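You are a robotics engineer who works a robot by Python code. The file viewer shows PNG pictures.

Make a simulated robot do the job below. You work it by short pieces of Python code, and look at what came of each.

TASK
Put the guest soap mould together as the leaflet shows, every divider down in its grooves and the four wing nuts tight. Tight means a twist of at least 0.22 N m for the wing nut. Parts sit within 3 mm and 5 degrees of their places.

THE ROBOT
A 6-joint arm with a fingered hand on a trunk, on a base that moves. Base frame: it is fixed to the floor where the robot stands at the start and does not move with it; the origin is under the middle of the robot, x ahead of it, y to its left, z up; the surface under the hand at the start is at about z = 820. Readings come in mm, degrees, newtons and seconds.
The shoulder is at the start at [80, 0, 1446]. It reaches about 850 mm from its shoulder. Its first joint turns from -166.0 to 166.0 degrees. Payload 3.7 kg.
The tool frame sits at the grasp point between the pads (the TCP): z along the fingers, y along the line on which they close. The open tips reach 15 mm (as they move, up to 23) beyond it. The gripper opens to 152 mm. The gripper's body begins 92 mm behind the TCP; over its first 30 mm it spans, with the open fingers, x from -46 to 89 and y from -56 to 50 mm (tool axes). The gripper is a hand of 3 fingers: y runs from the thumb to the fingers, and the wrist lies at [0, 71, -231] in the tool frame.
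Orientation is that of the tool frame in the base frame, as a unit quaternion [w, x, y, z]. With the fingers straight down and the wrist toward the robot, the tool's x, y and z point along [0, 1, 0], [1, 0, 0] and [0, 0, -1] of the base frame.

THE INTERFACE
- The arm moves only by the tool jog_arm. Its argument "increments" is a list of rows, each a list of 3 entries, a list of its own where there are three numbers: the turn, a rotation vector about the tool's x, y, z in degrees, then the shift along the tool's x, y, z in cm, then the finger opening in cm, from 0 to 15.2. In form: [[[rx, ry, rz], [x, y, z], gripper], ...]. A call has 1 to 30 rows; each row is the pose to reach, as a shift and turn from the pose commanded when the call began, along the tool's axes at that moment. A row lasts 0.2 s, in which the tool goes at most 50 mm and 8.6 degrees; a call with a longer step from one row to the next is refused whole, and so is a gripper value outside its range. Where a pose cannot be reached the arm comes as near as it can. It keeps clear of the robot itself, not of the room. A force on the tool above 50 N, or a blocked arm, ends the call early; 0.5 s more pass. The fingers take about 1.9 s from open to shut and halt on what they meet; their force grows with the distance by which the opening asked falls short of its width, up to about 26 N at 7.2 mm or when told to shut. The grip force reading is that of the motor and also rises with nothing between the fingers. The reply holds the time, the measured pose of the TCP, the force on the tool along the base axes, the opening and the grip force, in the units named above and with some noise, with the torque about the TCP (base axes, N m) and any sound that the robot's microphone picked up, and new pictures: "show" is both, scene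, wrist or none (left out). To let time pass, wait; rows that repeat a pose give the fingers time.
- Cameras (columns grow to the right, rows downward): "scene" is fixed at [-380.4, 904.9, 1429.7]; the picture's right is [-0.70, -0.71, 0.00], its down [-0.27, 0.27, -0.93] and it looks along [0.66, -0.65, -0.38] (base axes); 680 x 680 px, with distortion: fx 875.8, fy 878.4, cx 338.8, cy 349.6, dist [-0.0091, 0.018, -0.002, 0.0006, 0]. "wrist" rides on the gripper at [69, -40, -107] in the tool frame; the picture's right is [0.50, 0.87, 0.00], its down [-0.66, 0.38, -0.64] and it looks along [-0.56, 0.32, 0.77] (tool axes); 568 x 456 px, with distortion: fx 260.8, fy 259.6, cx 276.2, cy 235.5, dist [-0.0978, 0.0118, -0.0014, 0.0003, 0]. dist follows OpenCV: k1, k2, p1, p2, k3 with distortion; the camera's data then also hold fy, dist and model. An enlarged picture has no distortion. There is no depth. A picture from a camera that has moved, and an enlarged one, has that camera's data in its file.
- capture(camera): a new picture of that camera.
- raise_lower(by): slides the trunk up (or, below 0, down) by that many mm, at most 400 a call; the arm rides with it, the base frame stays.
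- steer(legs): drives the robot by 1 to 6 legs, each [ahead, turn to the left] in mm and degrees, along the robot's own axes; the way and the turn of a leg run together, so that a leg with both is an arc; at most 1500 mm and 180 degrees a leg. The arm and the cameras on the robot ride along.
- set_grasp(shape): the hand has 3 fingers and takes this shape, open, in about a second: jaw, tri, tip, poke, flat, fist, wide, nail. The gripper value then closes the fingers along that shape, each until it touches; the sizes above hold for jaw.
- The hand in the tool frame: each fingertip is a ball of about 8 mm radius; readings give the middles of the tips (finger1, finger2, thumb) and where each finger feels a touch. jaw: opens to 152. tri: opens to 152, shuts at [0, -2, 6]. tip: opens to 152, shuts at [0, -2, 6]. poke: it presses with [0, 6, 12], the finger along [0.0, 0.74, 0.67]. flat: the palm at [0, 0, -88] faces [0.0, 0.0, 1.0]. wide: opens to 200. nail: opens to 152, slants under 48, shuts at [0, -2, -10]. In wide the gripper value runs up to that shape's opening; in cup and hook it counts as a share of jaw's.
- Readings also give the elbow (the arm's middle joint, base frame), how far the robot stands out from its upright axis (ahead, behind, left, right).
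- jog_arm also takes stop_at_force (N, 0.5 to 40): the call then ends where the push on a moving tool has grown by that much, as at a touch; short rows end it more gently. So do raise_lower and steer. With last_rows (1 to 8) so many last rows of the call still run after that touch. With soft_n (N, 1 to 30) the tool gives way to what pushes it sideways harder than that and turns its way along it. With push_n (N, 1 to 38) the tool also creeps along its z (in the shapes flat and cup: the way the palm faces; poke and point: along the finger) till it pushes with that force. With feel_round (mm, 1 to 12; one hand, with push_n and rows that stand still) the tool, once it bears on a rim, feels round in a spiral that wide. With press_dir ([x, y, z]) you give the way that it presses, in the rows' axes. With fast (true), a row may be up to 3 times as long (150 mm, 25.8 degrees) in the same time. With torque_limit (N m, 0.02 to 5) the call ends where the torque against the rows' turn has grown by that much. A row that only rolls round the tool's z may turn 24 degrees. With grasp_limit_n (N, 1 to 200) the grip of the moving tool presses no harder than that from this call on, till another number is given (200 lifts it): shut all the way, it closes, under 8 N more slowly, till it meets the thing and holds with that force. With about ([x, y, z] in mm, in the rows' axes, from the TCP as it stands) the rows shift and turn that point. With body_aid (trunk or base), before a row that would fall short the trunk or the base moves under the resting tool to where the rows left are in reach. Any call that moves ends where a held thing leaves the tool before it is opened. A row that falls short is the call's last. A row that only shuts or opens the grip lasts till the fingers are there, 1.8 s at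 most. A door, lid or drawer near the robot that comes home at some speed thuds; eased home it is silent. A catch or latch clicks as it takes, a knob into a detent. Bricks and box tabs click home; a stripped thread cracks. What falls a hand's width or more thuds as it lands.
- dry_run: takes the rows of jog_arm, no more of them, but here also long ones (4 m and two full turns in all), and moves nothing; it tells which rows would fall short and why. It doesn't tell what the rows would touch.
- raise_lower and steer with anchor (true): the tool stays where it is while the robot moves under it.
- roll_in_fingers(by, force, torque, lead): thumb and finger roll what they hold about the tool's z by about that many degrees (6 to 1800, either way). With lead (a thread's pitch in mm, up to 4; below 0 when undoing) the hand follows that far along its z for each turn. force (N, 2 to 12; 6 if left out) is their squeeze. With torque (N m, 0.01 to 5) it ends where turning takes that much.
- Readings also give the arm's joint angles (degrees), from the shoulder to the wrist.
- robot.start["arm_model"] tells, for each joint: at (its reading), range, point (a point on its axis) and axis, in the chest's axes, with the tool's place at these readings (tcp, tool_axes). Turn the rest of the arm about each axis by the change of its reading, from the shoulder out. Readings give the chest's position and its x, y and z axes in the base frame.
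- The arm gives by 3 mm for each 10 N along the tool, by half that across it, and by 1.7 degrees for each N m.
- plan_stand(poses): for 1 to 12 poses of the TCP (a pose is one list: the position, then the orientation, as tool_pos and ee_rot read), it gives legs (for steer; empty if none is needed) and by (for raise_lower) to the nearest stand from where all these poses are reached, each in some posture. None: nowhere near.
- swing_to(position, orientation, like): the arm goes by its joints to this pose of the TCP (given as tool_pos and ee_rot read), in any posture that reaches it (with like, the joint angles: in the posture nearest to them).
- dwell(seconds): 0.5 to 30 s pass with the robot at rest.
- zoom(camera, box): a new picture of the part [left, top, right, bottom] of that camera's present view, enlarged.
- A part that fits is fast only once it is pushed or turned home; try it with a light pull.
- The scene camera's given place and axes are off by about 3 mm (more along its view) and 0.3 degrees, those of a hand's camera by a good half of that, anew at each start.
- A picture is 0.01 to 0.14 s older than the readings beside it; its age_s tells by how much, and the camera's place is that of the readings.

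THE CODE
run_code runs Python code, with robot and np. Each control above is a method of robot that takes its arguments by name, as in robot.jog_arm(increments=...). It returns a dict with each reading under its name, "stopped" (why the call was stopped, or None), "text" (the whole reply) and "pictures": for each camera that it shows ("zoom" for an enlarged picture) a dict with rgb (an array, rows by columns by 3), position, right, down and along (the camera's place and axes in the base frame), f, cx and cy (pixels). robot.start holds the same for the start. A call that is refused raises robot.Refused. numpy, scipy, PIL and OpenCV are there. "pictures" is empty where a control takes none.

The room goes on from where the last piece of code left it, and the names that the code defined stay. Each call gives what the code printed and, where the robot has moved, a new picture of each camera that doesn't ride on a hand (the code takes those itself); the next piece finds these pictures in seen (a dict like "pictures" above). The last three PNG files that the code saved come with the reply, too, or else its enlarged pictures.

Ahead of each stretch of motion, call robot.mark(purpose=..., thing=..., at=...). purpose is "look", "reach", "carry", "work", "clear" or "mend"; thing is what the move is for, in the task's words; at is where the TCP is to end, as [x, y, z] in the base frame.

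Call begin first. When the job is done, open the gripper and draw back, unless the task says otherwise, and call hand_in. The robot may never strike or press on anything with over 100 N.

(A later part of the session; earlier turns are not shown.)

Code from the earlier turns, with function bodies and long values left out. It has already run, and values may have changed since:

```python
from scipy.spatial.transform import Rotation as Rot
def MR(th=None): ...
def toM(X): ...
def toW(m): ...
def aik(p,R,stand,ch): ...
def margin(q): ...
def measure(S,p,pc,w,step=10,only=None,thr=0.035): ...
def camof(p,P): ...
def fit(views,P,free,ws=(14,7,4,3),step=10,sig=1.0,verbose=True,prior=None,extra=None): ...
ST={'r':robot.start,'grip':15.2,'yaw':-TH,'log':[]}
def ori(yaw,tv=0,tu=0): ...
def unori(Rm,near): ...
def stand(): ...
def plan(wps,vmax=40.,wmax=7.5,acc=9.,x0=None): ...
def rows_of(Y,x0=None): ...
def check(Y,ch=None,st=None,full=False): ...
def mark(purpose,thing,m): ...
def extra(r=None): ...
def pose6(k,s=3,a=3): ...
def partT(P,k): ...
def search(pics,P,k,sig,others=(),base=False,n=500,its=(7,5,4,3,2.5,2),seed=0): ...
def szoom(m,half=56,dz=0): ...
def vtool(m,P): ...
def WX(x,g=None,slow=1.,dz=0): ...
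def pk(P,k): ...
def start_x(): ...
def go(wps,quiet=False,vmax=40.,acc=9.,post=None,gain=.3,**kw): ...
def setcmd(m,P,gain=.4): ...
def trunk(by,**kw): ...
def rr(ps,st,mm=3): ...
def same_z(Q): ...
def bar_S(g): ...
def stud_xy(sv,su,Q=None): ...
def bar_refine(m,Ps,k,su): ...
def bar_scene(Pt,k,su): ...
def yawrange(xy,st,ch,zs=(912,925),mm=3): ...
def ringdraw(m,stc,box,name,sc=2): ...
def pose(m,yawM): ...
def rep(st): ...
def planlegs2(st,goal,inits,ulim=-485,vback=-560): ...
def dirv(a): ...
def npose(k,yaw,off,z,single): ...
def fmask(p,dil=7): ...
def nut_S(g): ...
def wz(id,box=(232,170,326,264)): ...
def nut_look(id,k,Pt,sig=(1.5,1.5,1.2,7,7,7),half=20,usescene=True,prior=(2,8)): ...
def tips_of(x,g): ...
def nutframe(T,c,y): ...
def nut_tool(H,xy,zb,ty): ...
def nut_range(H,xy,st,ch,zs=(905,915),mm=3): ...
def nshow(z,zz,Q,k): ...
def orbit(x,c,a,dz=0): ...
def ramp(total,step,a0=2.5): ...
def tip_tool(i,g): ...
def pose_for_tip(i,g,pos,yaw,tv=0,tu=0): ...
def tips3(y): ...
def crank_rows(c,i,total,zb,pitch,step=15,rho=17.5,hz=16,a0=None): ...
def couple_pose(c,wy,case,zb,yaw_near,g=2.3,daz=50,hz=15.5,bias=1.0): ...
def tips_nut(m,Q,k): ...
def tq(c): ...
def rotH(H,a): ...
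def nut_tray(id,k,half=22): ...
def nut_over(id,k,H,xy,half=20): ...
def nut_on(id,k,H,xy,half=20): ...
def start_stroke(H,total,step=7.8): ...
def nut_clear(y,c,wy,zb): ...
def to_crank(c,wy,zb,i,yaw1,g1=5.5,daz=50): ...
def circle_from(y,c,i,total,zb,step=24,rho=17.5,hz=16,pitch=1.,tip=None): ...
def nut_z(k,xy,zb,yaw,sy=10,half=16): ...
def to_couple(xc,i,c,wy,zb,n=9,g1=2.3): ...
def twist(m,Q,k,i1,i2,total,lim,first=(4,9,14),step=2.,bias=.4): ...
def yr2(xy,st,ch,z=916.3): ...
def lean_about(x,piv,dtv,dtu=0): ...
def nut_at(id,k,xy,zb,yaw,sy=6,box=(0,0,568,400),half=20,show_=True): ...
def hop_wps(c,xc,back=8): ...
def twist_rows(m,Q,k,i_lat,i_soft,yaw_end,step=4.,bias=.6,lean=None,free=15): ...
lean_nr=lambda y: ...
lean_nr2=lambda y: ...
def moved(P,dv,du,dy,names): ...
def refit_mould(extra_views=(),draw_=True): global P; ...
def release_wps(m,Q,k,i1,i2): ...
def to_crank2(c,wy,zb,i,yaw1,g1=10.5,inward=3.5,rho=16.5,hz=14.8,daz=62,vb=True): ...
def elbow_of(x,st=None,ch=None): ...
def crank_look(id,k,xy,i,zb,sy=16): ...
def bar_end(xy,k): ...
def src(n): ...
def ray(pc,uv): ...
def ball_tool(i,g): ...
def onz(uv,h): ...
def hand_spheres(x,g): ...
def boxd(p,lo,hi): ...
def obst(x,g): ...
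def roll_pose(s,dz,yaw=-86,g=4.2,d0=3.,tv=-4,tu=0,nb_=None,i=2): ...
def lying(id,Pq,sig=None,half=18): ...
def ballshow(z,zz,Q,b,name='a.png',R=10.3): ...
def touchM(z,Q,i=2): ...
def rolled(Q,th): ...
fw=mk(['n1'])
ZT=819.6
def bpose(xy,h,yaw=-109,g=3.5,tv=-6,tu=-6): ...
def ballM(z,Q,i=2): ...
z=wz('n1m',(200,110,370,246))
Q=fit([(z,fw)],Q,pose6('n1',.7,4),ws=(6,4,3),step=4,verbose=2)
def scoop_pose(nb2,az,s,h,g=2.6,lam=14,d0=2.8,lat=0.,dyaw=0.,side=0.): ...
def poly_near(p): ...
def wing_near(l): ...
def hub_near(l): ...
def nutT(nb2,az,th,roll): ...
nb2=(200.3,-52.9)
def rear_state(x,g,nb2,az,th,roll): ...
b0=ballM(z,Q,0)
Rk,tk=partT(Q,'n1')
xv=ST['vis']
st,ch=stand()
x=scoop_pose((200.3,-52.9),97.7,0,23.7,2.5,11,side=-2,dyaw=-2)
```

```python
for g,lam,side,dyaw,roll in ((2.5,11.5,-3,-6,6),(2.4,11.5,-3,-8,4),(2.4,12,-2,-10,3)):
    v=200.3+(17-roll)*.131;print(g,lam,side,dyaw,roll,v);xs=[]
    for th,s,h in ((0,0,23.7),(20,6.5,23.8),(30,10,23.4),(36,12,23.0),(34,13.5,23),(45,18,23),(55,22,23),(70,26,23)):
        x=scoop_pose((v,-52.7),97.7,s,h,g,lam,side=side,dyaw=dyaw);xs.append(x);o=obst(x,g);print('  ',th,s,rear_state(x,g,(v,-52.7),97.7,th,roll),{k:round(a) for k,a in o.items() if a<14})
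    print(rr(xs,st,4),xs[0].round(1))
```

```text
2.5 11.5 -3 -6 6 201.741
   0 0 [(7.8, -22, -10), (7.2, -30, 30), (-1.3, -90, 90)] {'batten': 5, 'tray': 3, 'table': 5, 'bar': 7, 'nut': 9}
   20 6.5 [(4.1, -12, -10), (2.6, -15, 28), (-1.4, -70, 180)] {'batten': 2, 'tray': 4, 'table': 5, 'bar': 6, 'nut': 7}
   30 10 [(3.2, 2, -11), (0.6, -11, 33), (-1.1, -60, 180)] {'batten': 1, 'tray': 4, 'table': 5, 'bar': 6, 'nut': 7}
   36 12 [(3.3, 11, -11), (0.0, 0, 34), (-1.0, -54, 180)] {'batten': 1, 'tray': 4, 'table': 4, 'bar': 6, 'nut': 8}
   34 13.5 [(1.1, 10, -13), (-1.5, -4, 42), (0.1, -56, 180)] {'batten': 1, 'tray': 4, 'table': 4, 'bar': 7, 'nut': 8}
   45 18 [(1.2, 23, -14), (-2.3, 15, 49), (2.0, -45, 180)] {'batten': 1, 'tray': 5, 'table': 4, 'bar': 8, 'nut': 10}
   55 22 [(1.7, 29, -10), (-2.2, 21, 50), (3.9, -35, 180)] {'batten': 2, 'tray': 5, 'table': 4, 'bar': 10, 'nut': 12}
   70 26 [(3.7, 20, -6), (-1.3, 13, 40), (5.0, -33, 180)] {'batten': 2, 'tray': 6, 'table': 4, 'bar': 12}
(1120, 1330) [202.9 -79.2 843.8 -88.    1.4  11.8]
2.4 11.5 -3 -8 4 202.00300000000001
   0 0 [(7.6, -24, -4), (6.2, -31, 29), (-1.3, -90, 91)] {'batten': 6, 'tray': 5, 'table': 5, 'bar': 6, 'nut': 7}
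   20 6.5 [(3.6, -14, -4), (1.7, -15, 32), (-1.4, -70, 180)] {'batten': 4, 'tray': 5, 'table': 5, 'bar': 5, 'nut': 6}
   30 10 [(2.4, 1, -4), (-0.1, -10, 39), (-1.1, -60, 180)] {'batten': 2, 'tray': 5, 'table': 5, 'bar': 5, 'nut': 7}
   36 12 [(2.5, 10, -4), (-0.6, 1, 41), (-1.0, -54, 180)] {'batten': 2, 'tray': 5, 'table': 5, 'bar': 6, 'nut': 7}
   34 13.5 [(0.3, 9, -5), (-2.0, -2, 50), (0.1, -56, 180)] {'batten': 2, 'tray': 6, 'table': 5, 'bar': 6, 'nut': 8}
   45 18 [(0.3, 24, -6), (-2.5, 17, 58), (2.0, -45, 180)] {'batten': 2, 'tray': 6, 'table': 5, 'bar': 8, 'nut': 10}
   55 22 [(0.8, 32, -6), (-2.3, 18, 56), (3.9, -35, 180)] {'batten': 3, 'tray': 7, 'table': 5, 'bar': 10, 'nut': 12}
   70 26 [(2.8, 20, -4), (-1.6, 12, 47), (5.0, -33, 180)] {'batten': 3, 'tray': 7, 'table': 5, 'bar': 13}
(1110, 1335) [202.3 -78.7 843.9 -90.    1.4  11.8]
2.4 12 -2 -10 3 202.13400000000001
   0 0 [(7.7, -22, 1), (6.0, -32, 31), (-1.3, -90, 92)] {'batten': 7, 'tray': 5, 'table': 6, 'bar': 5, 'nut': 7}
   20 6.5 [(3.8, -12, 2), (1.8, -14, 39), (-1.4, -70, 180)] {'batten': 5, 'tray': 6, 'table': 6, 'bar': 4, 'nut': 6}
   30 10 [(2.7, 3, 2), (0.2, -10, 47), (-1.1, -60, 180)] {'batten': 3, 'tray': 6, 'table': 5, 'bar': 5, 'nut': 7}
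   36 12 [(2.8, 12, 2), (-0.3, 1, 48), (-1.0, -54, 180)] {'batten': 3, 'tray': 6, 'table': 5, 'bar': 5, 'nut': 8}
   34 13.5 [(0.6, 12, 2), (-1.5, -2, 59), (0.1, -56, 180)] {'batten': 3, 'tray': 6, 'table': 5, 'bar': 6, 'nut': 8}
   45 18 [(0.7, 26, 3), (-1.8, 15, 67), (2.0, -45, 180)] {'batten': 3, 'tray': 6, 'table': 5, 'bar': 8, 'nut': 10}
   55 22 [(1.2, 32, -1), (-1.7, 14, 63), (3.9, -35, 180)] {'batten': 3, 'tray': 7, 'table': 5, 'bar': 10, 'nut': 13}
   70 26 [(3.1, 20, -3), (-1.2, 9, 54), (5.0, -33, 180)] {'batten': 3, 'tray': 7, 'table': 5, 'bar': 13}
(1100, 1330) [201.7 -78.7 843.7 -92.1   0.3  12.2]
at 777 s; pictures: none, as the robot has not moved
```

```python
QL=Q;nb2=pk(QL,'n1')[:2];SP=dict(g=2.5,lam=11.5,side=-2.5);drop=50
setcmd(z,QL,.8);x0=start_x()
xh=scoop_pose(nb2,97.7,0,32,lat=-1,**SP)
wps=[WX(x0+[0,0,14,0,0,0],3.0,slow=.5),WX((x0+xh)/2+[0,0,36,0,0,0],2.7),WX(xh,2.5,dz=drop,slow=.7)]
Y=plan(wps,x0=x0);check(Y)
for y in Y: o=obst(y[:6],y[6]);k=min(o,key=o.get);print(y.round(1),k,round(o[k]))
print([round(min(obst(xh+[0,0,d,0,0,0],2.5).values())) for d in range(0,51,10)])
print(robot.dry_run(increments=rows_of(Y,x0))['text'].split('\n')[0])
mark('mend','wing nut',xh)
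r=go(wps);trunk(-drop,stop_at_force=3);extra()
z,zz,Q=lying('n1n',QL)
b=ballM(z,Q);ballshow(z,zz,Q,b);Rk,tk=partT(Q,'n1');Dv=dirv(Q['n1y']+90);wv=dirv(Q['n1y']);e=b-pk(Q,'n1')[:3];print('d',-e[:2]@Dv,'lat',e[:2]@wv,'h',e[2]+7.5,pk(Q,'n1'))
```

```text
visual tool [ 183.31  -48.61  847.26 -109.85   -6.82   -7.19] minus fused [ 0.89 -0.52 -0.8   0.    0.09  0.01] minus chain [-0.5  -1.5  -1.56  0.06  0.12 -0.11]
10 rows; min margin 17.1 at row 9; max joint step 6
[ 183.4  -48.3  853.2 -109.9   -6.9   -7.1    3. ] base 10
[ 183.8  -48.9  866.7 -109.3   -6.7   -6.8    3. ] leaf 17
[ 186.1  -52.6  874.3 -106.    -5.8   -4.5    2.9] leaf 20
[ 189.4  -57.8  879.8 -101.4   -4.5   -1.4    2.8] leaf 25
[192.8 -63.2 885.1 -96.5  -3.2   1.9   2.7] nut 18
[195.6 -67.7 890.7 -92.4  -2.    4.7   2.6] nut 12
[198.5 -72.3 895.7 -88.4  -0.9   7.5   2.6] nut 10
[200.8 -76.  899.3 -85.    0.1   9.7   2.5] nut 12
[202.3 -78.3 901.4 -82.9   0.7  11.2   2.5] nut 14
[202.9 -79.3 902.2 -82.    0.9  11.7   2.5] nut 15
[6, 9, 9, 9, 11, 15]
every row is in reach
t 779.0 M [203.21 -77.91 903.94 -82.05   0.83  12.05] F [0.8 0.8 0.4] T [0.01 0.03 0.01] gap 24.6 gf 0.0 stop: None
  rows 10 margin 17 err [ 0.34  1.37  1.76  0.   -0.07  0.32]
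t 782.6 M [203.68 -77.53 853.67 -82.07   0.83  12.01] F [-0.5 -0.2 -0.4] T [0.   0.01 0.  ] gap 24.6 gf 0.0 stop: None
chain err [ 0.71  1.34  0.96 -0.02 -0.05  0.18] ((np.float64(-416.0533524790178), np.float64(-166.15201506280403), np.float64(-3.610120895838614)), np.float64(1277.2))
fingertips: [[19.1, 11.0, 5.4], [-17.9, 10.7, 6.0], [0.3, -20.2, 5.1]] | joint angles: [-1.3, 49.9, 0.0, 43.5, 51.9, -98.4, 84.5]
n,med: [(461, 1.03)]
n1n_x=0.24(0.21) n1n_y=-0.36(0.25) n1n_z=0.98(0.28) n1n_a=-0.05(0.06) n1n_b=0.03(0.06) n1n_c=-0.06(0.04)
n,med: [(330, 0.53), (386, 0.71)]
n1v=199.94(0.32) n1u=-52.28(0.44) n1z=827.13(0.23) n1y=8.32(0.19) n1rv=90.39(0.31) n1ru=-16.88(0.21) n1n_x=0.64(0.56) n1n_y=0.02(0.17) n1n_z=1.06(0.41) n1n_a=-0.05(0.05) n1n_b=0.04(0.05) n1n_c=-0.05(0.05)
d 2.901622098146956 lat 0.01883440693508899 h 32.281490133036755 [199.94 -52.28 827.13   8.32  90.39 -16.88]
at 783 s; pictures: scene, a.png
```

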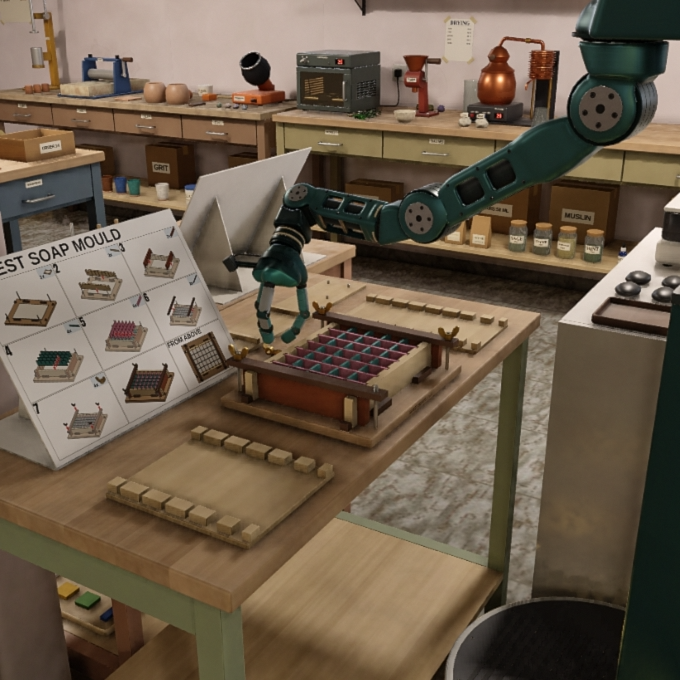

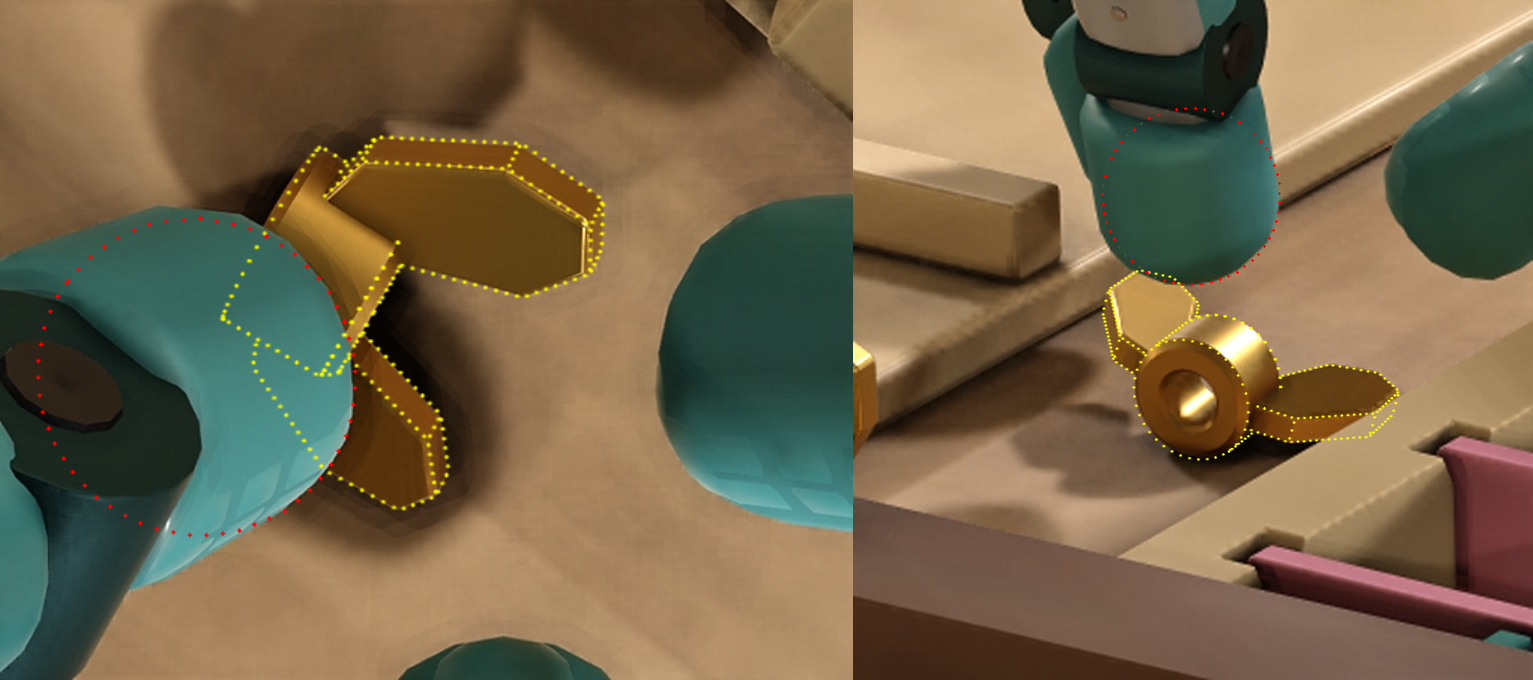

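```python
QL=Q;x0=start_x()
Y=np.array([np.r_[x0+np.r_[(-2.3*wv-.2*Dv)*k,dz,0,0,0],2.5] for k,dz in ((.5,-2),(1,-4.5),(1,-6.3),(1,-7.2),(1,-7.8),(1,-8.3),(1,-8.7))])
mark('mend','wing nut',Y[-1])
r=go(Y,stop_at_force=2.2,gain=0);extra()
z,zz,Q=lying('n1o',QL)
def report(z,zz,Q):
    b=ballM(z,Q);ballshow(z,zz,Q,b);Rk,tk=partT(Q,'n1');ax=(MR().T@Rk)[:,2];D=-ax[:2]/np.linalg.norm(ax[:2])
    print('nut',pk(Q,'n1'),'theta %.1f'%np.degrees(np.arcsin(ax[2])),'D az %.1f'%np.degrees(np.arctan2(D[1],D[0])),'thumb in nut',(Rk.T@(toW(b)-tk)).round(1),'h %.1f'%(b[2]-ZT),'touch',touchM(z,Q))
    for i in (0,1):
        b=ballM(z,Q,i);l=Rk.T@(toW(b)-tk);q=wing_near(l);d=np.linalg.norm(q-l);n=MR().T@Rk@(q-l)/d;print('  finger',i+1,b.round(1),'gap %.1f elev %.0f'%(d-10,np.degrees(np.arcsin(n[2]))),l.round(1))
    p,R=vtool(z,Q);print('  ',{k:round(a) for k,a in obst(np.r_[toM(p),unori(MR().T@R,ST['yaw'])],ST['grip']).items() if a<14})
report(z,zz,Q)
```

```text
t 784.2 M [201.91 -77.57 845.08 -82.08   0.91  12.1 ] F [0.  0.  1.6] T [ 0.01 -0.01  0.  ] gap 24.6 gf 0.0 stop: None
  rows 7 margin 17 err [ 1.19  1.83  1.07 -0.04  0.03  0.28]
fingertips: [[19.1, 11.0, 5.4], [-17.9, 10.7, 6.0], [0.3, -20.2, 5.1]] | touch: [-, -, [-0.1, -23.1, 15.8]] | joint angles: [-1.2, 49.6, 0.0, 42.2, 51.8, -97.4, 83.2]
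n,med: [(433, 0.75)]
n1o_x=1.09(0.20) n1o_y=0.18(0.22) n1o_z=0.56(0.22) n1o_a=-0.06(0.05) n1o_b=-0.01(0.05) n1o_c=-0.03(0.04)
n,med: [(334, 0.62), (290, 1.02)]
n1v=200.19(0.32) n1u=-52.50(0.44) n1z=827.05(0.23) n1y=8.12(0.18) n1rv=90.35(0.37) n1ru=-16.62(0.25) n1o_x=0.97(0.56) n1o_y=0.33(0.16) n1o_z=0.59(0.41) n1o_a=-0.06(0.05) n1o_b=-0.01(0.05) n1o_c=-0.03(0.05)
nut [200.19 -52.5  827.05   8.12  90.35 -16.62] theta -0.3 D az 98.2 thumb in nut [ 3.1 16.7  2.6] h 24.3 touch [0.6 7.1 0.3]
  finger 1 [223.4 -86.3 837.6] gap 6.2 elev -18 [20.5  5.2 36.8]
  finger 2 [183.8 -91.7 835.9] gap 9.8 elev -35 [-18.3  14.9  36.4]
   {'batten': 3, 'tray': 4, 'table': 6, 'bar': 10, 'nut': 12}
at 784 s; pictures: scene, a.png
```

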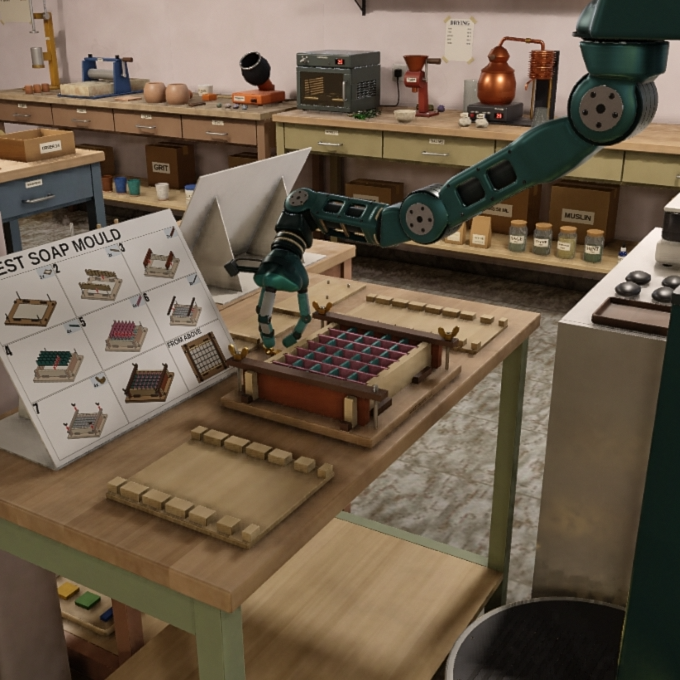

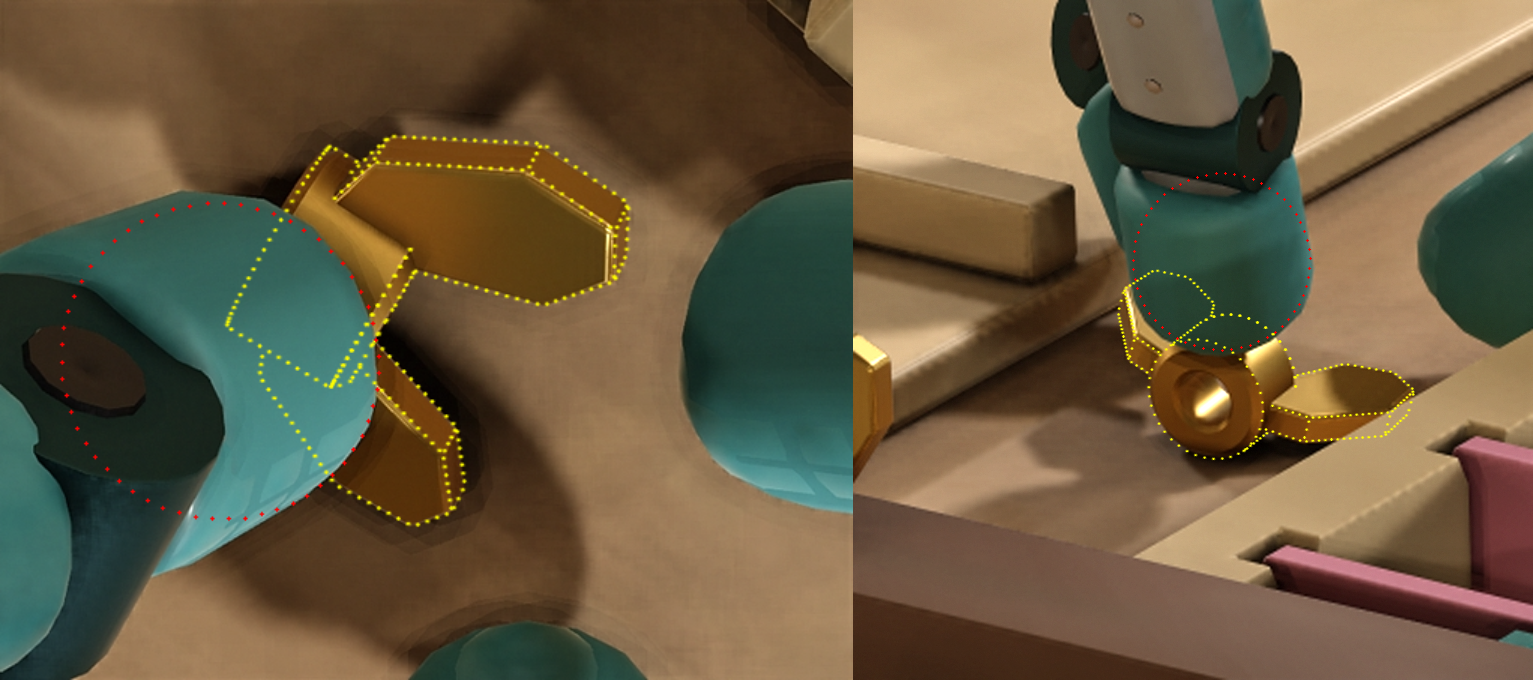

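```python
QL=Q;x0=start_x();bc=(x0[:3]+ori(*x0[3:6])@ball_tool(2,2.5))[:2]
Y=np.array([np.r_[orbit(x0,bc,-5*k)+np.r_[(3.4*wv-.4*Dv)*k,dz,0,0,0],2.5] for k,dz in ((.2,-.3),(.6,-.5),(1,-.5))])
mark('mend','wing nut',Y[-1])
r=go(Y,stop_at_force=5,gain=0);extra()
z,zz,Q=lying('n1p',dict(QL,n1ru=-4.,n1v=QL['n1v']+1.6,n1y=QL['n1y']-2),sig=(1,.7,.3,4,2,7));report(z,zz,Q)
```

```text
t 785.3 M [203.24 -79.52 845.82 -87.16   2.12  12.03] F [-1.  -0.8  3.1] T [0.07 0.01 0.02] gap 24.8 gf 0.0 stop: None
  rows 3 margin 18 err [ 1.16 -0.03  2.3  -0.11  0.21  0.33]
fingertips: [[19.1, 11.0, 5.4], [-17.9, 10.7, 6.0], [0.3, -20.2, 5.1]] | touch: [-, -, [-2.0, -21.9, 16.1]] | joint angles: [-1.0, 46.7, 0.0, 48.1, 52.2, -95.4, 88.5]
n,med: [(415, 0.76)]
n1p_x=1.04(0.20) n1p_y=-0.52(0.23) n1p_z=0.57(0.23) n1p_a=-0.00(0.05) n1p_b=-0.07(0.05) n1p_c=-0.01(0.04)
n,med: [(331, 0.59), (339, 0.82)]
n1v=201.91(0.32) n1u=-52.70(0.44) n1z=827.10(0.23) n1y=7.53(0.18) n1rv=90.42(0.34) n1ru=-8.44(0.24) n1p_x=1.03(0.56) n1p_y=-0.57(0.18) n1p_z=0.76(0.38) n1p_a=-0.00(0.05) n1p_b=-0.07(0.05) n1p_c=-0.01(0.05)
nut [201.91 -52.7  827.1    7.53  90.42  -8.44] theta -0.4 D az 97.6 thumb in nut [ 2.8 16.7  3.9] h 24.4 touch [-0.2  6.5  2.5]
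  finger 1 [224.5 -89.6 837.8] gap 9.0 elev -22 [18.9  8.3 39.5]
  finger 2 [184.6 -91.4 835.9] gap 8.5 elev -31 [-20.7  12.2  36. ]
   {'batten': 5, 'tray': 4, 'table': 6, 'bar': 8, 'nut': 10}
at 785 s; pictures: scene, a.png
```

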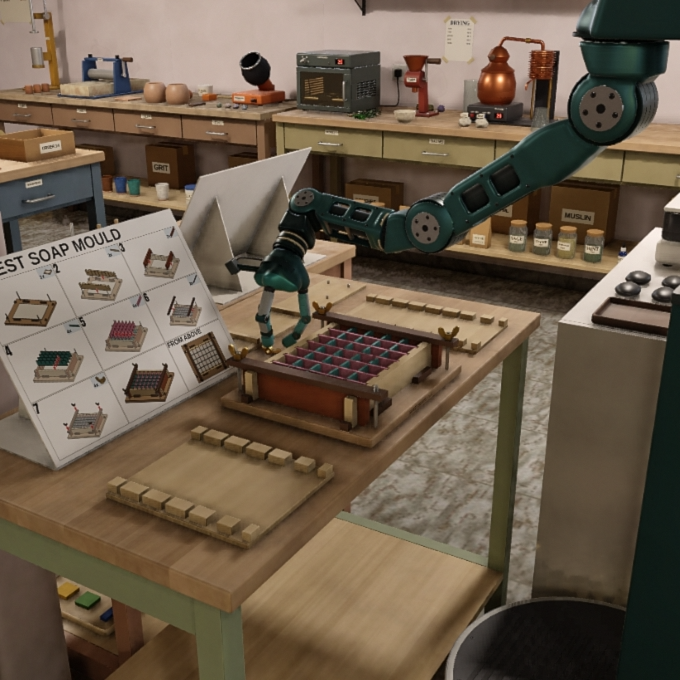

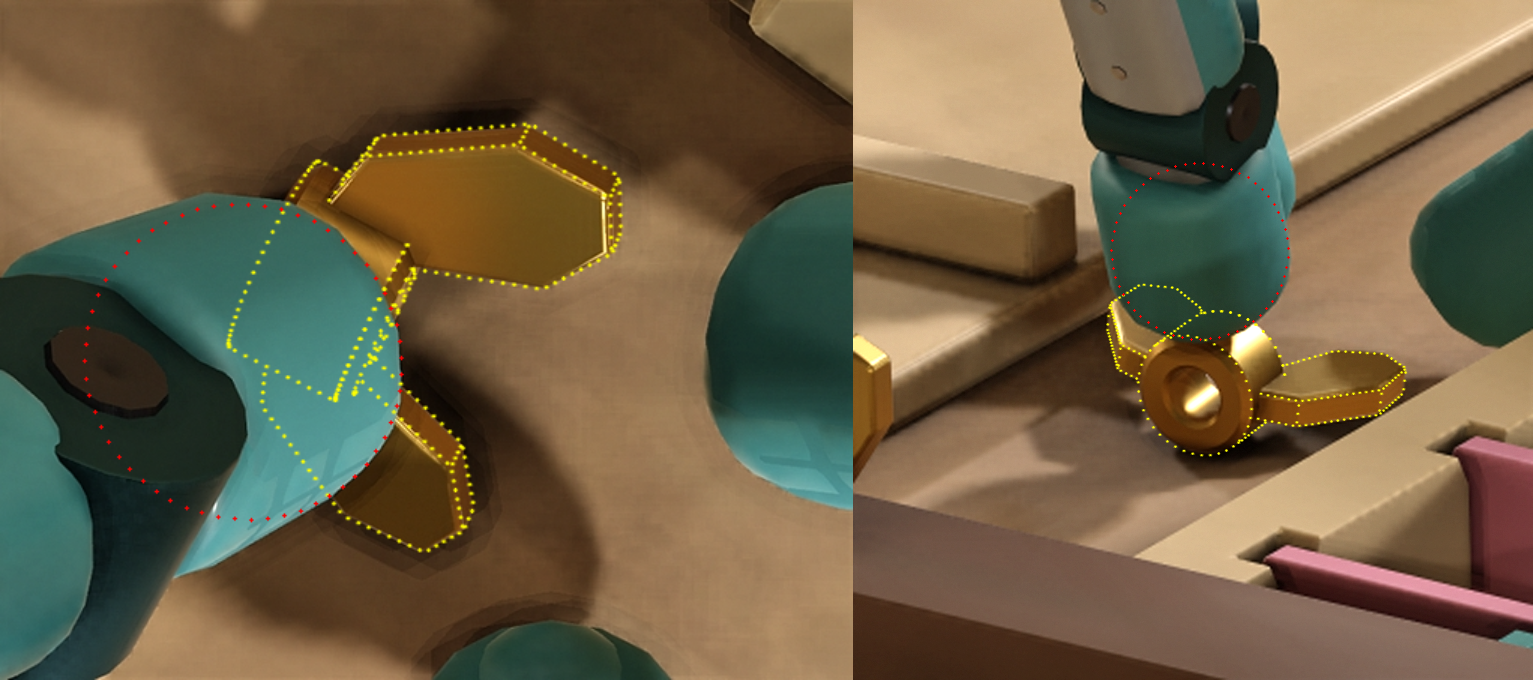

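```python
QL=Q;x0=start_x();Dv=dirv(97.6);wv=dirv(7.6)
Y=np.array([np.r_[x0+np.r_[s*Dv+l*wv,dz,0,0,0],2.5] for s,l,dz in ((.6,.5,.1),(2.6,.9,.3),(5.6,.9,.35),(8.8,.9,.15),(11.4,.9,-.2),(12.8,.9,-.4))])
mark('mend','wing nut',Y[-1])
r=go(Y,stop_at_force=6,gain=0);extra()
z,zz,Q=lying('n1q',rolled(QL,38),sig=(1.5,1.5,1,6,10,5));report(z,zz,Q)
```

```text
t 787.0 M [201.59 -67.38 843.49 -87.22   1.95  11.95] F [ 0.   0.  -0.4] T [-0.01 -0.02  0.01] gap 25.8 gf 0.2 stop: None
  rows 6 margin 20 err [ 0.31 -0.7   0.38 -0.17  0.04  0.24]
fingertips: [[19.1, 11.0, 5.4], [-17.9, 10.7, 6.0], [0.3, -20.2, 5.1]] | joint angles: [-2.4, 46.1, 0.0, 48.8, 52.1, -94.4, 89.6]
n,med: [(404, 0.7)]
n1q_x=0.45(0.25) n1q_y=-0.76(0.23) n1q_z=0.47(0.24) n1q_a=0.06(0.05) n1q_b=-0.03(0.05) n1q_c=-0.02(0.04)
n,med: [(217, 1.09), (72, 0.91)]
n1v=206.97(0.33) n1u=-47.96(0.45) n1z=823.67(0.25) n1y=21.43(0.32) n1rv=50.50(0.75) n1ru=1.94(0.50) n1q_x=0.49(0.57) n1q_y=-1.83(0.20) n1q_z=0.35(0.52) n1q_a=0.08(0.05) n1q_b=-0.03(0.05) n1q_c=-0.02(0.05)
nut [206.97 -47.96 823.67  21.43  50.5    1.94] theta 39.5 D az 113.0 thumb in nut [-3.5 17.5  6.4] h 21.7 touch None
  finger 1 [223.8 -76.3 835.1] gap 6.7 elev 1 [  4.9 -11.7  32.4]
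  finger 2 [183.8 -78.  833.3] gap 5.6 elev 8 [-32.8  -5.8  20.5]
   {'batten': -1, 'tray': 2, 'table': 3, 'bar': 8, 'nut': 9}
at 787 s; pictures: scene, a.png
```

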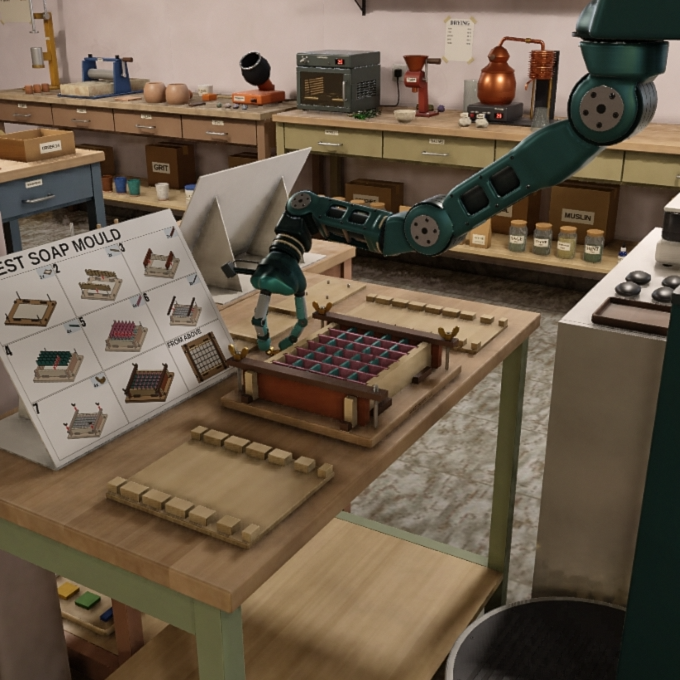

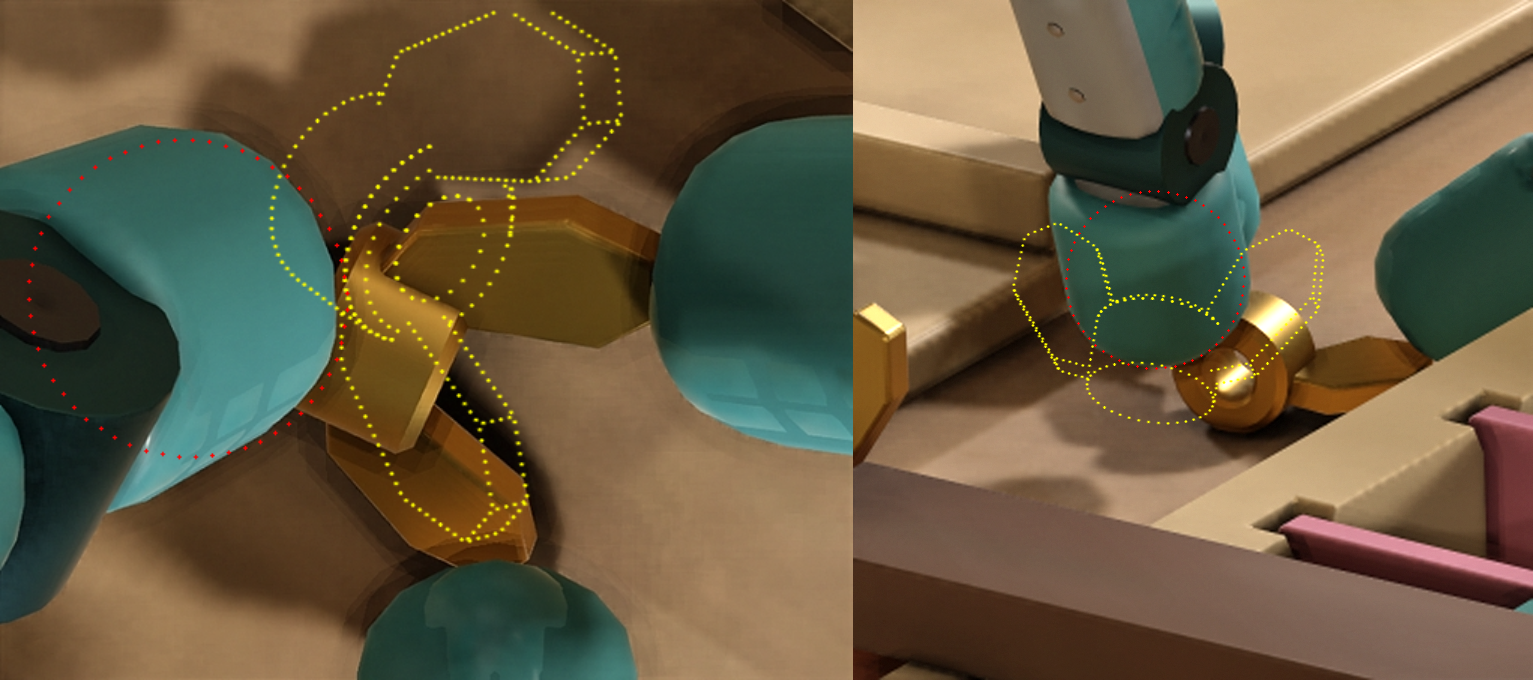

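```python
Pq=dict(Q,**{k:QL[k] for k in ('n1v','n1u','n1z','n1y','n1rv','n1ru')});Pq.update(n1ru=-16.,n1v=199.5,n1u=-53.)
Q=search([z],Pq,'n1',(1.5,1.5,.3,5,3,3),n=500,its=(10,7,5,3,2))
Q=fit([(z,fw),(zz,fw)],Q,pose6('n1',.7,3),ws=(5,4,3),step=4,verbose=2);report(z,zz,Q)
print(ST['r']['text'])
```

```text
n,med: [(328, 1.09), (120, 1.16)]
n1v=199.44(0.07) n1u=-50.75(0.05) n1z=827.45(0.10) n1y=11.30(0.26) n1rv=92.08(0.45) n1ru=-19.78(0.32)
nut [199.44 -50.75 827.45  11.3   92.08 -19.78] theta -2.0 D az 102.0 thumb in nut [ 8.4 11.5 -7.3] h 21.7 touch None
  finger 1 [223.8 -76.3 835.1] gap -0.6 elev -8 [20.3  1.9 29.7]
  finger 2 [183.8 -78.  833.3] gap 1.9 elev -63 [-17.5  13.3  23.2]
   {'batten': -1, 'tray': 2, 'table': 3, 'bar': 8, 'nut': 9}
time_s: 787.0
tool_pos: [762.4, -50.0, 843.9]
ee_rot: [-0.105, 0.983, 0.151, 0.006]
wrist_force: [0.0, 0.0, -0.4]
ft_torque: [-0.01, -0.02, 0.01]
finger_gap: 25.8
grip_force: 0.2
shape: jaw
fingertips: [[19.1, 11.0, 5.4], [-17.9, 10.7, 6.0], [0.3, -20.2, 5.1]]
joint angles: [-2.4, 46.1, 0.0, 48.8, 52.1, -94.4, 89.6]
elbow: [529.6, -223.0, 1066.6]
joints allow a turn about the tool's z of: [70.0, -20.0]
trunk travel left (down, up): [-638.0, 202.0]
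robot x, y, heading: [187.5, -304.5, 11.0]
stands out: [698.0, 268.0, 304.0, 304.0]
chest position: [190.0, -303.2, 1278.5]
chest axes: [[0.9814, 0.1918, 0.0], [-0.1918, 0.9814, 0.0], [0.0, 0.0, 1.0]]
at 787 s; pictures: a.png
```

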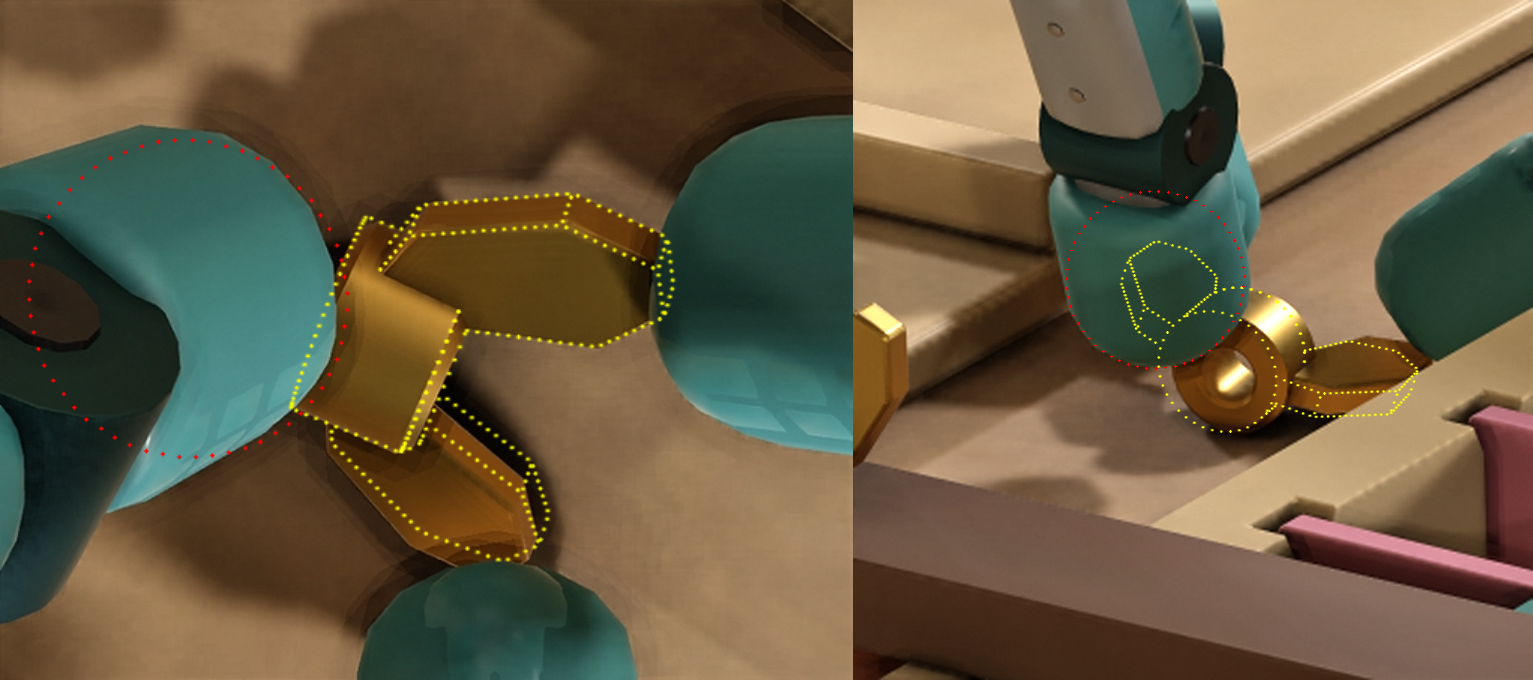

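```python
zz=fmask(szoom([197,-55,828],18),9);res=[]
for th in (-5,3,10,17):
    for ru in (-10,-17,-24):
        Pq=dict(Q,n1v=198.2,n1u=-50.8,n1z=827.1,n1y=11,n1rv=90.-th,n1ru=float(ru))
        Qa=search([z],Pq,'n1',(.8,.8,.3,3,2,2),n=150,its=(6,4,3))
        Qa=fit([(z,fw),(zz,fw)],Qa,pose6('n1',1,4),ws=(8,5,3),step=5,verbose=False);sc=0
        for p in (z,zz):
            S,fl=fw(Qa);rows,uv,b_=measure(S,p,camof(p,Qa),1.5,4,fl);sc+=len(rows)
        res.append((sc,Qa))
res.sort(key=lambda a:-a[0])
for a in res[:5]: print(a[0],pk(a[1],'n1'))
Q=res[0][1];report(z,zz,Q)
```

```text
467 [199.02 -50.92 826.6   10.71  89.47 -14.76]
443 [199.43 -50.76 827.27  10.16  90.13 -15.28]
426 [199.13 -50.85 826.7   10.31  89.88 -14.87]
420 [199.17 -50.83 826.76  10.24  89.94 -14.95]
418 [199.35 -50.77 827.08  10.09  90.16 -15.24]
nut [199.02 -50.92 826.6   10.71  89.47 -14.76] theta 0.5 D az 100.6 thumb in nut [ 7.9 13.2 -6.8] h 21.7 touch None
  finger 1 [223.8 -76.3 835.1] gap -0.3 elev -14 [21.1  2.9 29.5]
  finger 2 [183.8 -78.  833.3] gap 0.1 elev -63 [-17.6  11.3  23.9]
   {'batten': -1, 'tray': 2, 'table': 3, 'bar': 8, 'nut': 9}
at 787 s; pictures: a.png
```

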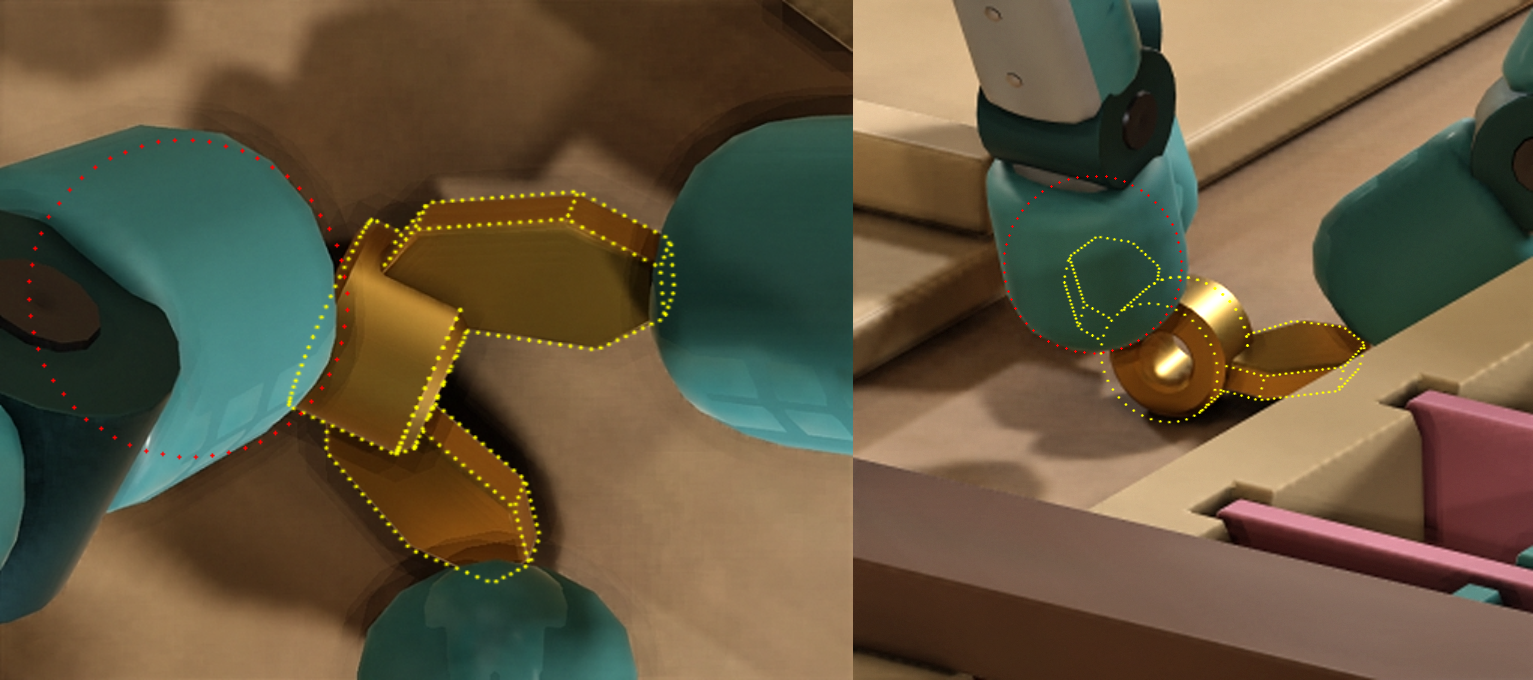

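```python
QL=dict(Q);QL['n1v']-=.5;QL['n1z']=827.1;nb2=pk(QL,'n1')[:2];AZ=100.6
def pair_pose(nb2,az,s,h,g=.7,lam=-12,d0=2.5,lat=0.):
    D=dirv(az);w=np.array([D[1],-D[0]]);R=Rot.from_rotvec(np.radians(lam)*np.r_[w,0]).as_matrix()@ori(az-240)
    pos=np.r_[np.array(nb2)+(s-d0)*D+lat*w,ZT+h];return np.r_[pos-R@(ball_tool(2,g)+ball_tool(1,g))/2,unori(R,az-240)]
st,ch=stand()
for g,lam in ((.6,-14),(.75,-12),(.75,-8)):
    lat=.866*(g*5+8.3+2.3);y=np.sqrt(17.3**2-lat**2);Re=y*9.8/17.3;rad=7.5+y;print('g',g,'lam',lam,'lat %.1f y %.1f'%(lat,y));xs=[]
    for th in (0,15,30,40,50,60,70):
        a=np.radians(th);d=2.5+Re*a;s=rad*np.sin(a)-d*np.cos(a)+2.5;h=rad*np.cos(a)+d*np.sin(a)
        x=pair_pose(nb2,AZ,s,h,g,lam);xs.append(x);print('  ',th,'d %.1f s %.1f h %.1f'%(d,s,h),'force angle %.0f'%(th-np.degrees(np.arctan(d/(rad-Re)))),rear_state(x,g,nb2,AZ,th,0),{k:round(a) for k,a in obst(x,g).items() if a<16})
    print(rr(xs,st,4),xs[0].round(1),aik(xs[0][:3],ori(*xs[0][3:]),st,ch).round(0))
```

```text
g 0.6 lam -14 lat 11.8 y 12.7
   0 d 2.5 s 0.0 h 20.2 force angle -11 [(5.6, -40, 0), (-0.2, -47, 90), (-0.2, -47, -90)] {'tray': 15, 'table': 9}
   15 d 4.4 s 3.5 h 20.6 force angle -4 [(5.0, -52, -74), (-0.2, -45, 106), (-0.2, -45, -106)] {'tray': 16, 'table': 10}
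   30 d 6.3 s 7.2 h 20.6 force angle 4 [(2.3, -40, -71), (-0.2, -39, 118), (-0.2, -39, -118)] {'table': 10}
   40 d 7.5 s 9.7 h 20.3 force angle 10 [(1.3, -31, -67), (-0.2, -34, 125), (-0.2, -34, -125)] {'table': 9, 'leaf': 14}
   50 d 8.8 s 12.3 h 19.7 force angle 16 [(0.8, -25, -66), (-0.2, -28, 129), (-0.2, -28, -129)] {'table': 9, 'leaf': 12}
   60 d 10.0 s 15.0 h 18.8 force angle 22 [(0.2, -24, -73), (-0.2, -21, 133), (-0.2, -21, -133)] {'tray': 16, 'table': 8, 'leaf': 9}
   70 d 11.3 s 17.6 h 17.5 force angle 29 [(-0.1, -14, -68), (-0.2, -19, 134), (-0.2, -19, -134)] {'tray': 16, 'table': 7, 'leaf': 7}
(1030, 1430) [ 200.   -58.6  846.6 -139.4    2.6  -13.8] [-18.  36.  74.   5. -75. 150.]
g 0.75 lam -12 lat 12.4 y 12.0
   0 d 2.5 s 0.0 h 19.5 force angle -11 [(5.9, -34, 0), (-0.2, -44, 90), (-0.2, -44, -90)] {'tray': 14, 'table': 9}
   15 d 4.3 s 3.4 h 20.0 force angle -4 [(4.4, -48, -66), (-0.2, -42, 104), (-0.2, -42, -104)] {'tray': 15, 'table': 9}
   30 d 6.1 s 7.0 h 20.0 force angle 4 [(2.1, -35, -63), (-0.2, -37, 116), (-0.2, -37, -116)] {'tray': 15, 'table': 9}
   40 d 7.3 s 9.5 h 19.6 force angle 10 [(1.3, -25, -60), (-0.2, -32, 122), (-0.2, -32, -122)] {'tray': 16, 'table': 9}
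   50 d 8.4 s 12.0 h 19.0 force angle 16 [(0.8, -26, -66), (-0.2, -27, 127), (-0.2, -27, -127)] {'tray': 15, 'table': 8, 'leaf': 14}
   60 d 9.6 s 14.6 h 18.1 force angle 23 [(0.4, -17, -64), (-0.2, -20, 130), (-0.2, -20, -130)] {'tray': 15, 'table': 7, 'leaf': 12}
   70 d 10.8 s 17.2 h 16.9 force angle 30 [(0.4, -9, -58), (-0.2, -16, 132), (-0.2, -16, -132)] {'tray': 15, 'table': 6, 'leaf': 9}
(1030, 1430) [ 200.1  -59.2  845.8 -139.4    2.2  -11.8] [-17.  36.  74.   7. -75. 150.]
g 0.75 lam -8 lat 12.4 y 12.0
   0 d 2.5 s 0.0 h 19.5 force angle -11 [(5.4, -29, 0), (-0.2, -44, 90), (-0.2, -44, -90)] {'tray': 14, 'table': 9}
   15 d 4.3 s 3.4 h 20.0 force angle -4 [(3.4, -43, -65), (-0.2, -42, 104), (-0.2, -42, -104)] {'tray': 15, 'table': 9}
   30 d 6.1 s 7.0 h 20.0 force angle 4 [(1.4, -28, -62), (-0.2, -37, 116), (-0.2, -37, -116)] {'tray': 16, 'table': 9}
   40 d 7.3 s 9.5 h 19.6 force angle 10 [(0.9, -22, -62), (-0.2, -32, 122), (-0.2, -32, -122)] {'tray': 16, 'table': 9}
   50 d 8.4 s 12.0 h 19.0 force angle 16 [(0.3, -20, -66), (-0.2, -27, 127), (-0.2, -27, -127)] {'tray': 16, 'table': 8}
   60 d 9.6 s 14.6 h 18.1 force angle 23 [(0.2, -9, -62), (-0.2, -20, 130), (-0.2, -20, -130)] {'tray': 15, 'table': 7, 'leaf': 15}
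   70 d 10.8 s 17.2 h 16.9 force angle 30 [(0.4, -7, -54), (-0.2, -16, 132), (-0.2, -16, -132)] {'tray': 15, 'table': 6, 'leaf': 13}
(1025, 1430) [ 200.1  -59.6  845.4 -139.4    1.5   -7.9] [-15.  36.  74.  12. -75. 149.]
at 787 s; pictures: none, as the robot has not moved
```

```python
for g,lam in ((.7,-12),(.7,-17),(.7,-22),(.85,-17)):
    lat=.866*(g*5+8.3+2.3);y=np.sqrt(17.3**2-lat**2);Re=y*9.8/17.3;rad=7.5+y;print('g',g,'lam',lam,'lat %.1f y %.1f'%(lat,y))
    for dmax in (6,11):
        out=[]
        for th in (20,30,40,50,60):
            a=np.radians(th);d=min(dmax,3+Re*a);s=rad*np.sin(a)-d*np.cos(a)+2.5;h=rad*np.cos(a)+d*np.sin(a)
            x=pair_pose(nb2,AZ,s,h,g,lam);out.append(rear_state(x,g,nb2,AZ,th,0)[0][0])
        print('  ',dmax,out,'s %.1f'%s,{k:round(a) for k,a in obst(x,g).items() if a<16},{k:round(a) for k,a in obst(x+[0,0,20,0,0,0],g).items() if a<16})
```

```text
g 0.7 lam -12 lat 12.2 y 12.3
   6 [3.7, 2.0, 0.5, -0.5, -1.2] s 16.6 {'tray': 14, 'table': 4, 'leaf': 9} {'leaf': 11}
   11 [3.7, 2.3, 1.5, 1.0, 0.5] s 14.5 {'tray': 16, 'table': 8, 'leaf': 12} {'leaf': 14}
g 0.7 lam -17 lat 12.2 y 12.3
   6 [4.9, 3.0, 1.1, -0.0, -0.9] s 16.6 {'tray': 13, 'table': 4, 'base': 16, 'leaf': 5} {'leaf': 8}
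   11 [4.9, 3.3, 2.2, 1.7, 1.0] s 14.5 {'tray': 15, 'table': 8, 'leaf': 7} {'leaf': 10}
g 0.7 lam -22 lat 12.2 y 12.3
   6 [6.2, 4.0, 2.0, 0.5, -0.5] s 16.6 {'tray': 13, 'table': 4, 'base': 15, 'leaf': 0} {'leaf': 4}
   11 [6.2, 4.4, 3.1, 2.3, 1.8] s 14.5 {'tray': 15, 'table': 8, 'leaf': 3} {'leaf': 6}
g 0.85 lam -17 lat 12.9 y 11.6
   6 [5.0, 3.2, 1.6, 0.4, -0.4] s 16.0 {'tray': 13, 'table': 4, 'base': 15, 'leaf': 5} {'leaf': 8}
   11 [5.0, 3.5, 2.6, 2.1, 1.4] s 14.1 {'tray': 15, 'table': 7, 'leaf': 7} {'leaf': 10}
at 787 s; pictures: none, as the robot has not moved
```

```python
PP=dict(g=.75,lam=-16)
setcmd(z,QL,.7);x0=start_x();xh=pair_pose(nb2,AZ,0,28,lat=1.5,**PP)
mid=(x0+xh)/2;mid[2]=xh[2]+9
wps=[WX(x0+[0,0,12,0,0,0],2.5,slow=.4),WX(mid,1.3),WX(xh,.75,slow=.8)]
Y=plan(wps,x0=x0);check(Y)
for y in Y: o=obst(y[:6],y[6]);k=min(o,key=o.get);print(y.round(1),k,round(o[k]),[a[0] for a in rear_state(y[:6],y[6],nb2,AZ,0,15)])
print(robot.dry_run(increments=rows_of(Y,x0))['text'].split('\n')[0])
```

```text
visual tool [202.98 -66.72 842.09 -87.22   2.    12.02] minus fused [ 1.39  0.66 -1.4  -0.    0.05  0.07] minus chain [ 1.7  -0.04 -1.02 -0.17  0.09  0.31]
13 rows; min margin 19.4 at row 1; max joint step 8
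[202.5 -66.7 848.3 -87.1   1.9  11.8   2.5] batten 3 [2.5, 6.0, 5.5]
[202.4 -66.5 857.6 -88.5   2.   11.1   2.4] bar 6 [9.9, 15.1, 13.6]
[202.4 -65.9 860.2 -92.5   2.    9.    2.2] bar 7 [12.4, 16.7, 15.2]
[202.3 -65.  862.  -97.9   2.1   6.1   1.9] bar 12 [14.4, 17.2, 15.8]
[ 202.1  -64.   863.1 -104.4    2.3    2.7    1.6] batten 19 [16.1, 17.3, 15.9]
[ 202.   -63.   863.6 -110.9    2.4   -0.7    1.4] batten 21 [17.4, 17.1, 15.6]
[ 201.9  -62.1  863.6 -116.3    2.5   -3.6    1.2] batten 23 [18.1, 16.5, 15.2]
[ 201.8  -61.3  862.8 -121.6    2.6   -6.3    1.1] leaf 25 [18.2, 15.3, 14.2]
[ 201.7  -60.4  861.3 -126.8    2.7   -9.1    0.9] leaf 23 [17.7, 13.4, 12.7]
[ 201.6  -59.6  859.1 -132.     2.8  -11.8    0.8] table 22 [16.6, 10.7, 10.6]
[ 201.5  -59.   856.9 -135.9    2.9  -13.9    0.8] table 19 [14.8, 8.2, 8.3]
[ 201.5  -58.6  855.3 -138.4    2.9  -15.2    0.8] table 18 [13.5, 6.5, 6.7]
[ 201.5  -58.4  854.7 -139.4    2.9  -15.7    0.8] table 17 [12.9, 5.7, 6.0]
every row is in reach
at 787 s; pictures: scene
```

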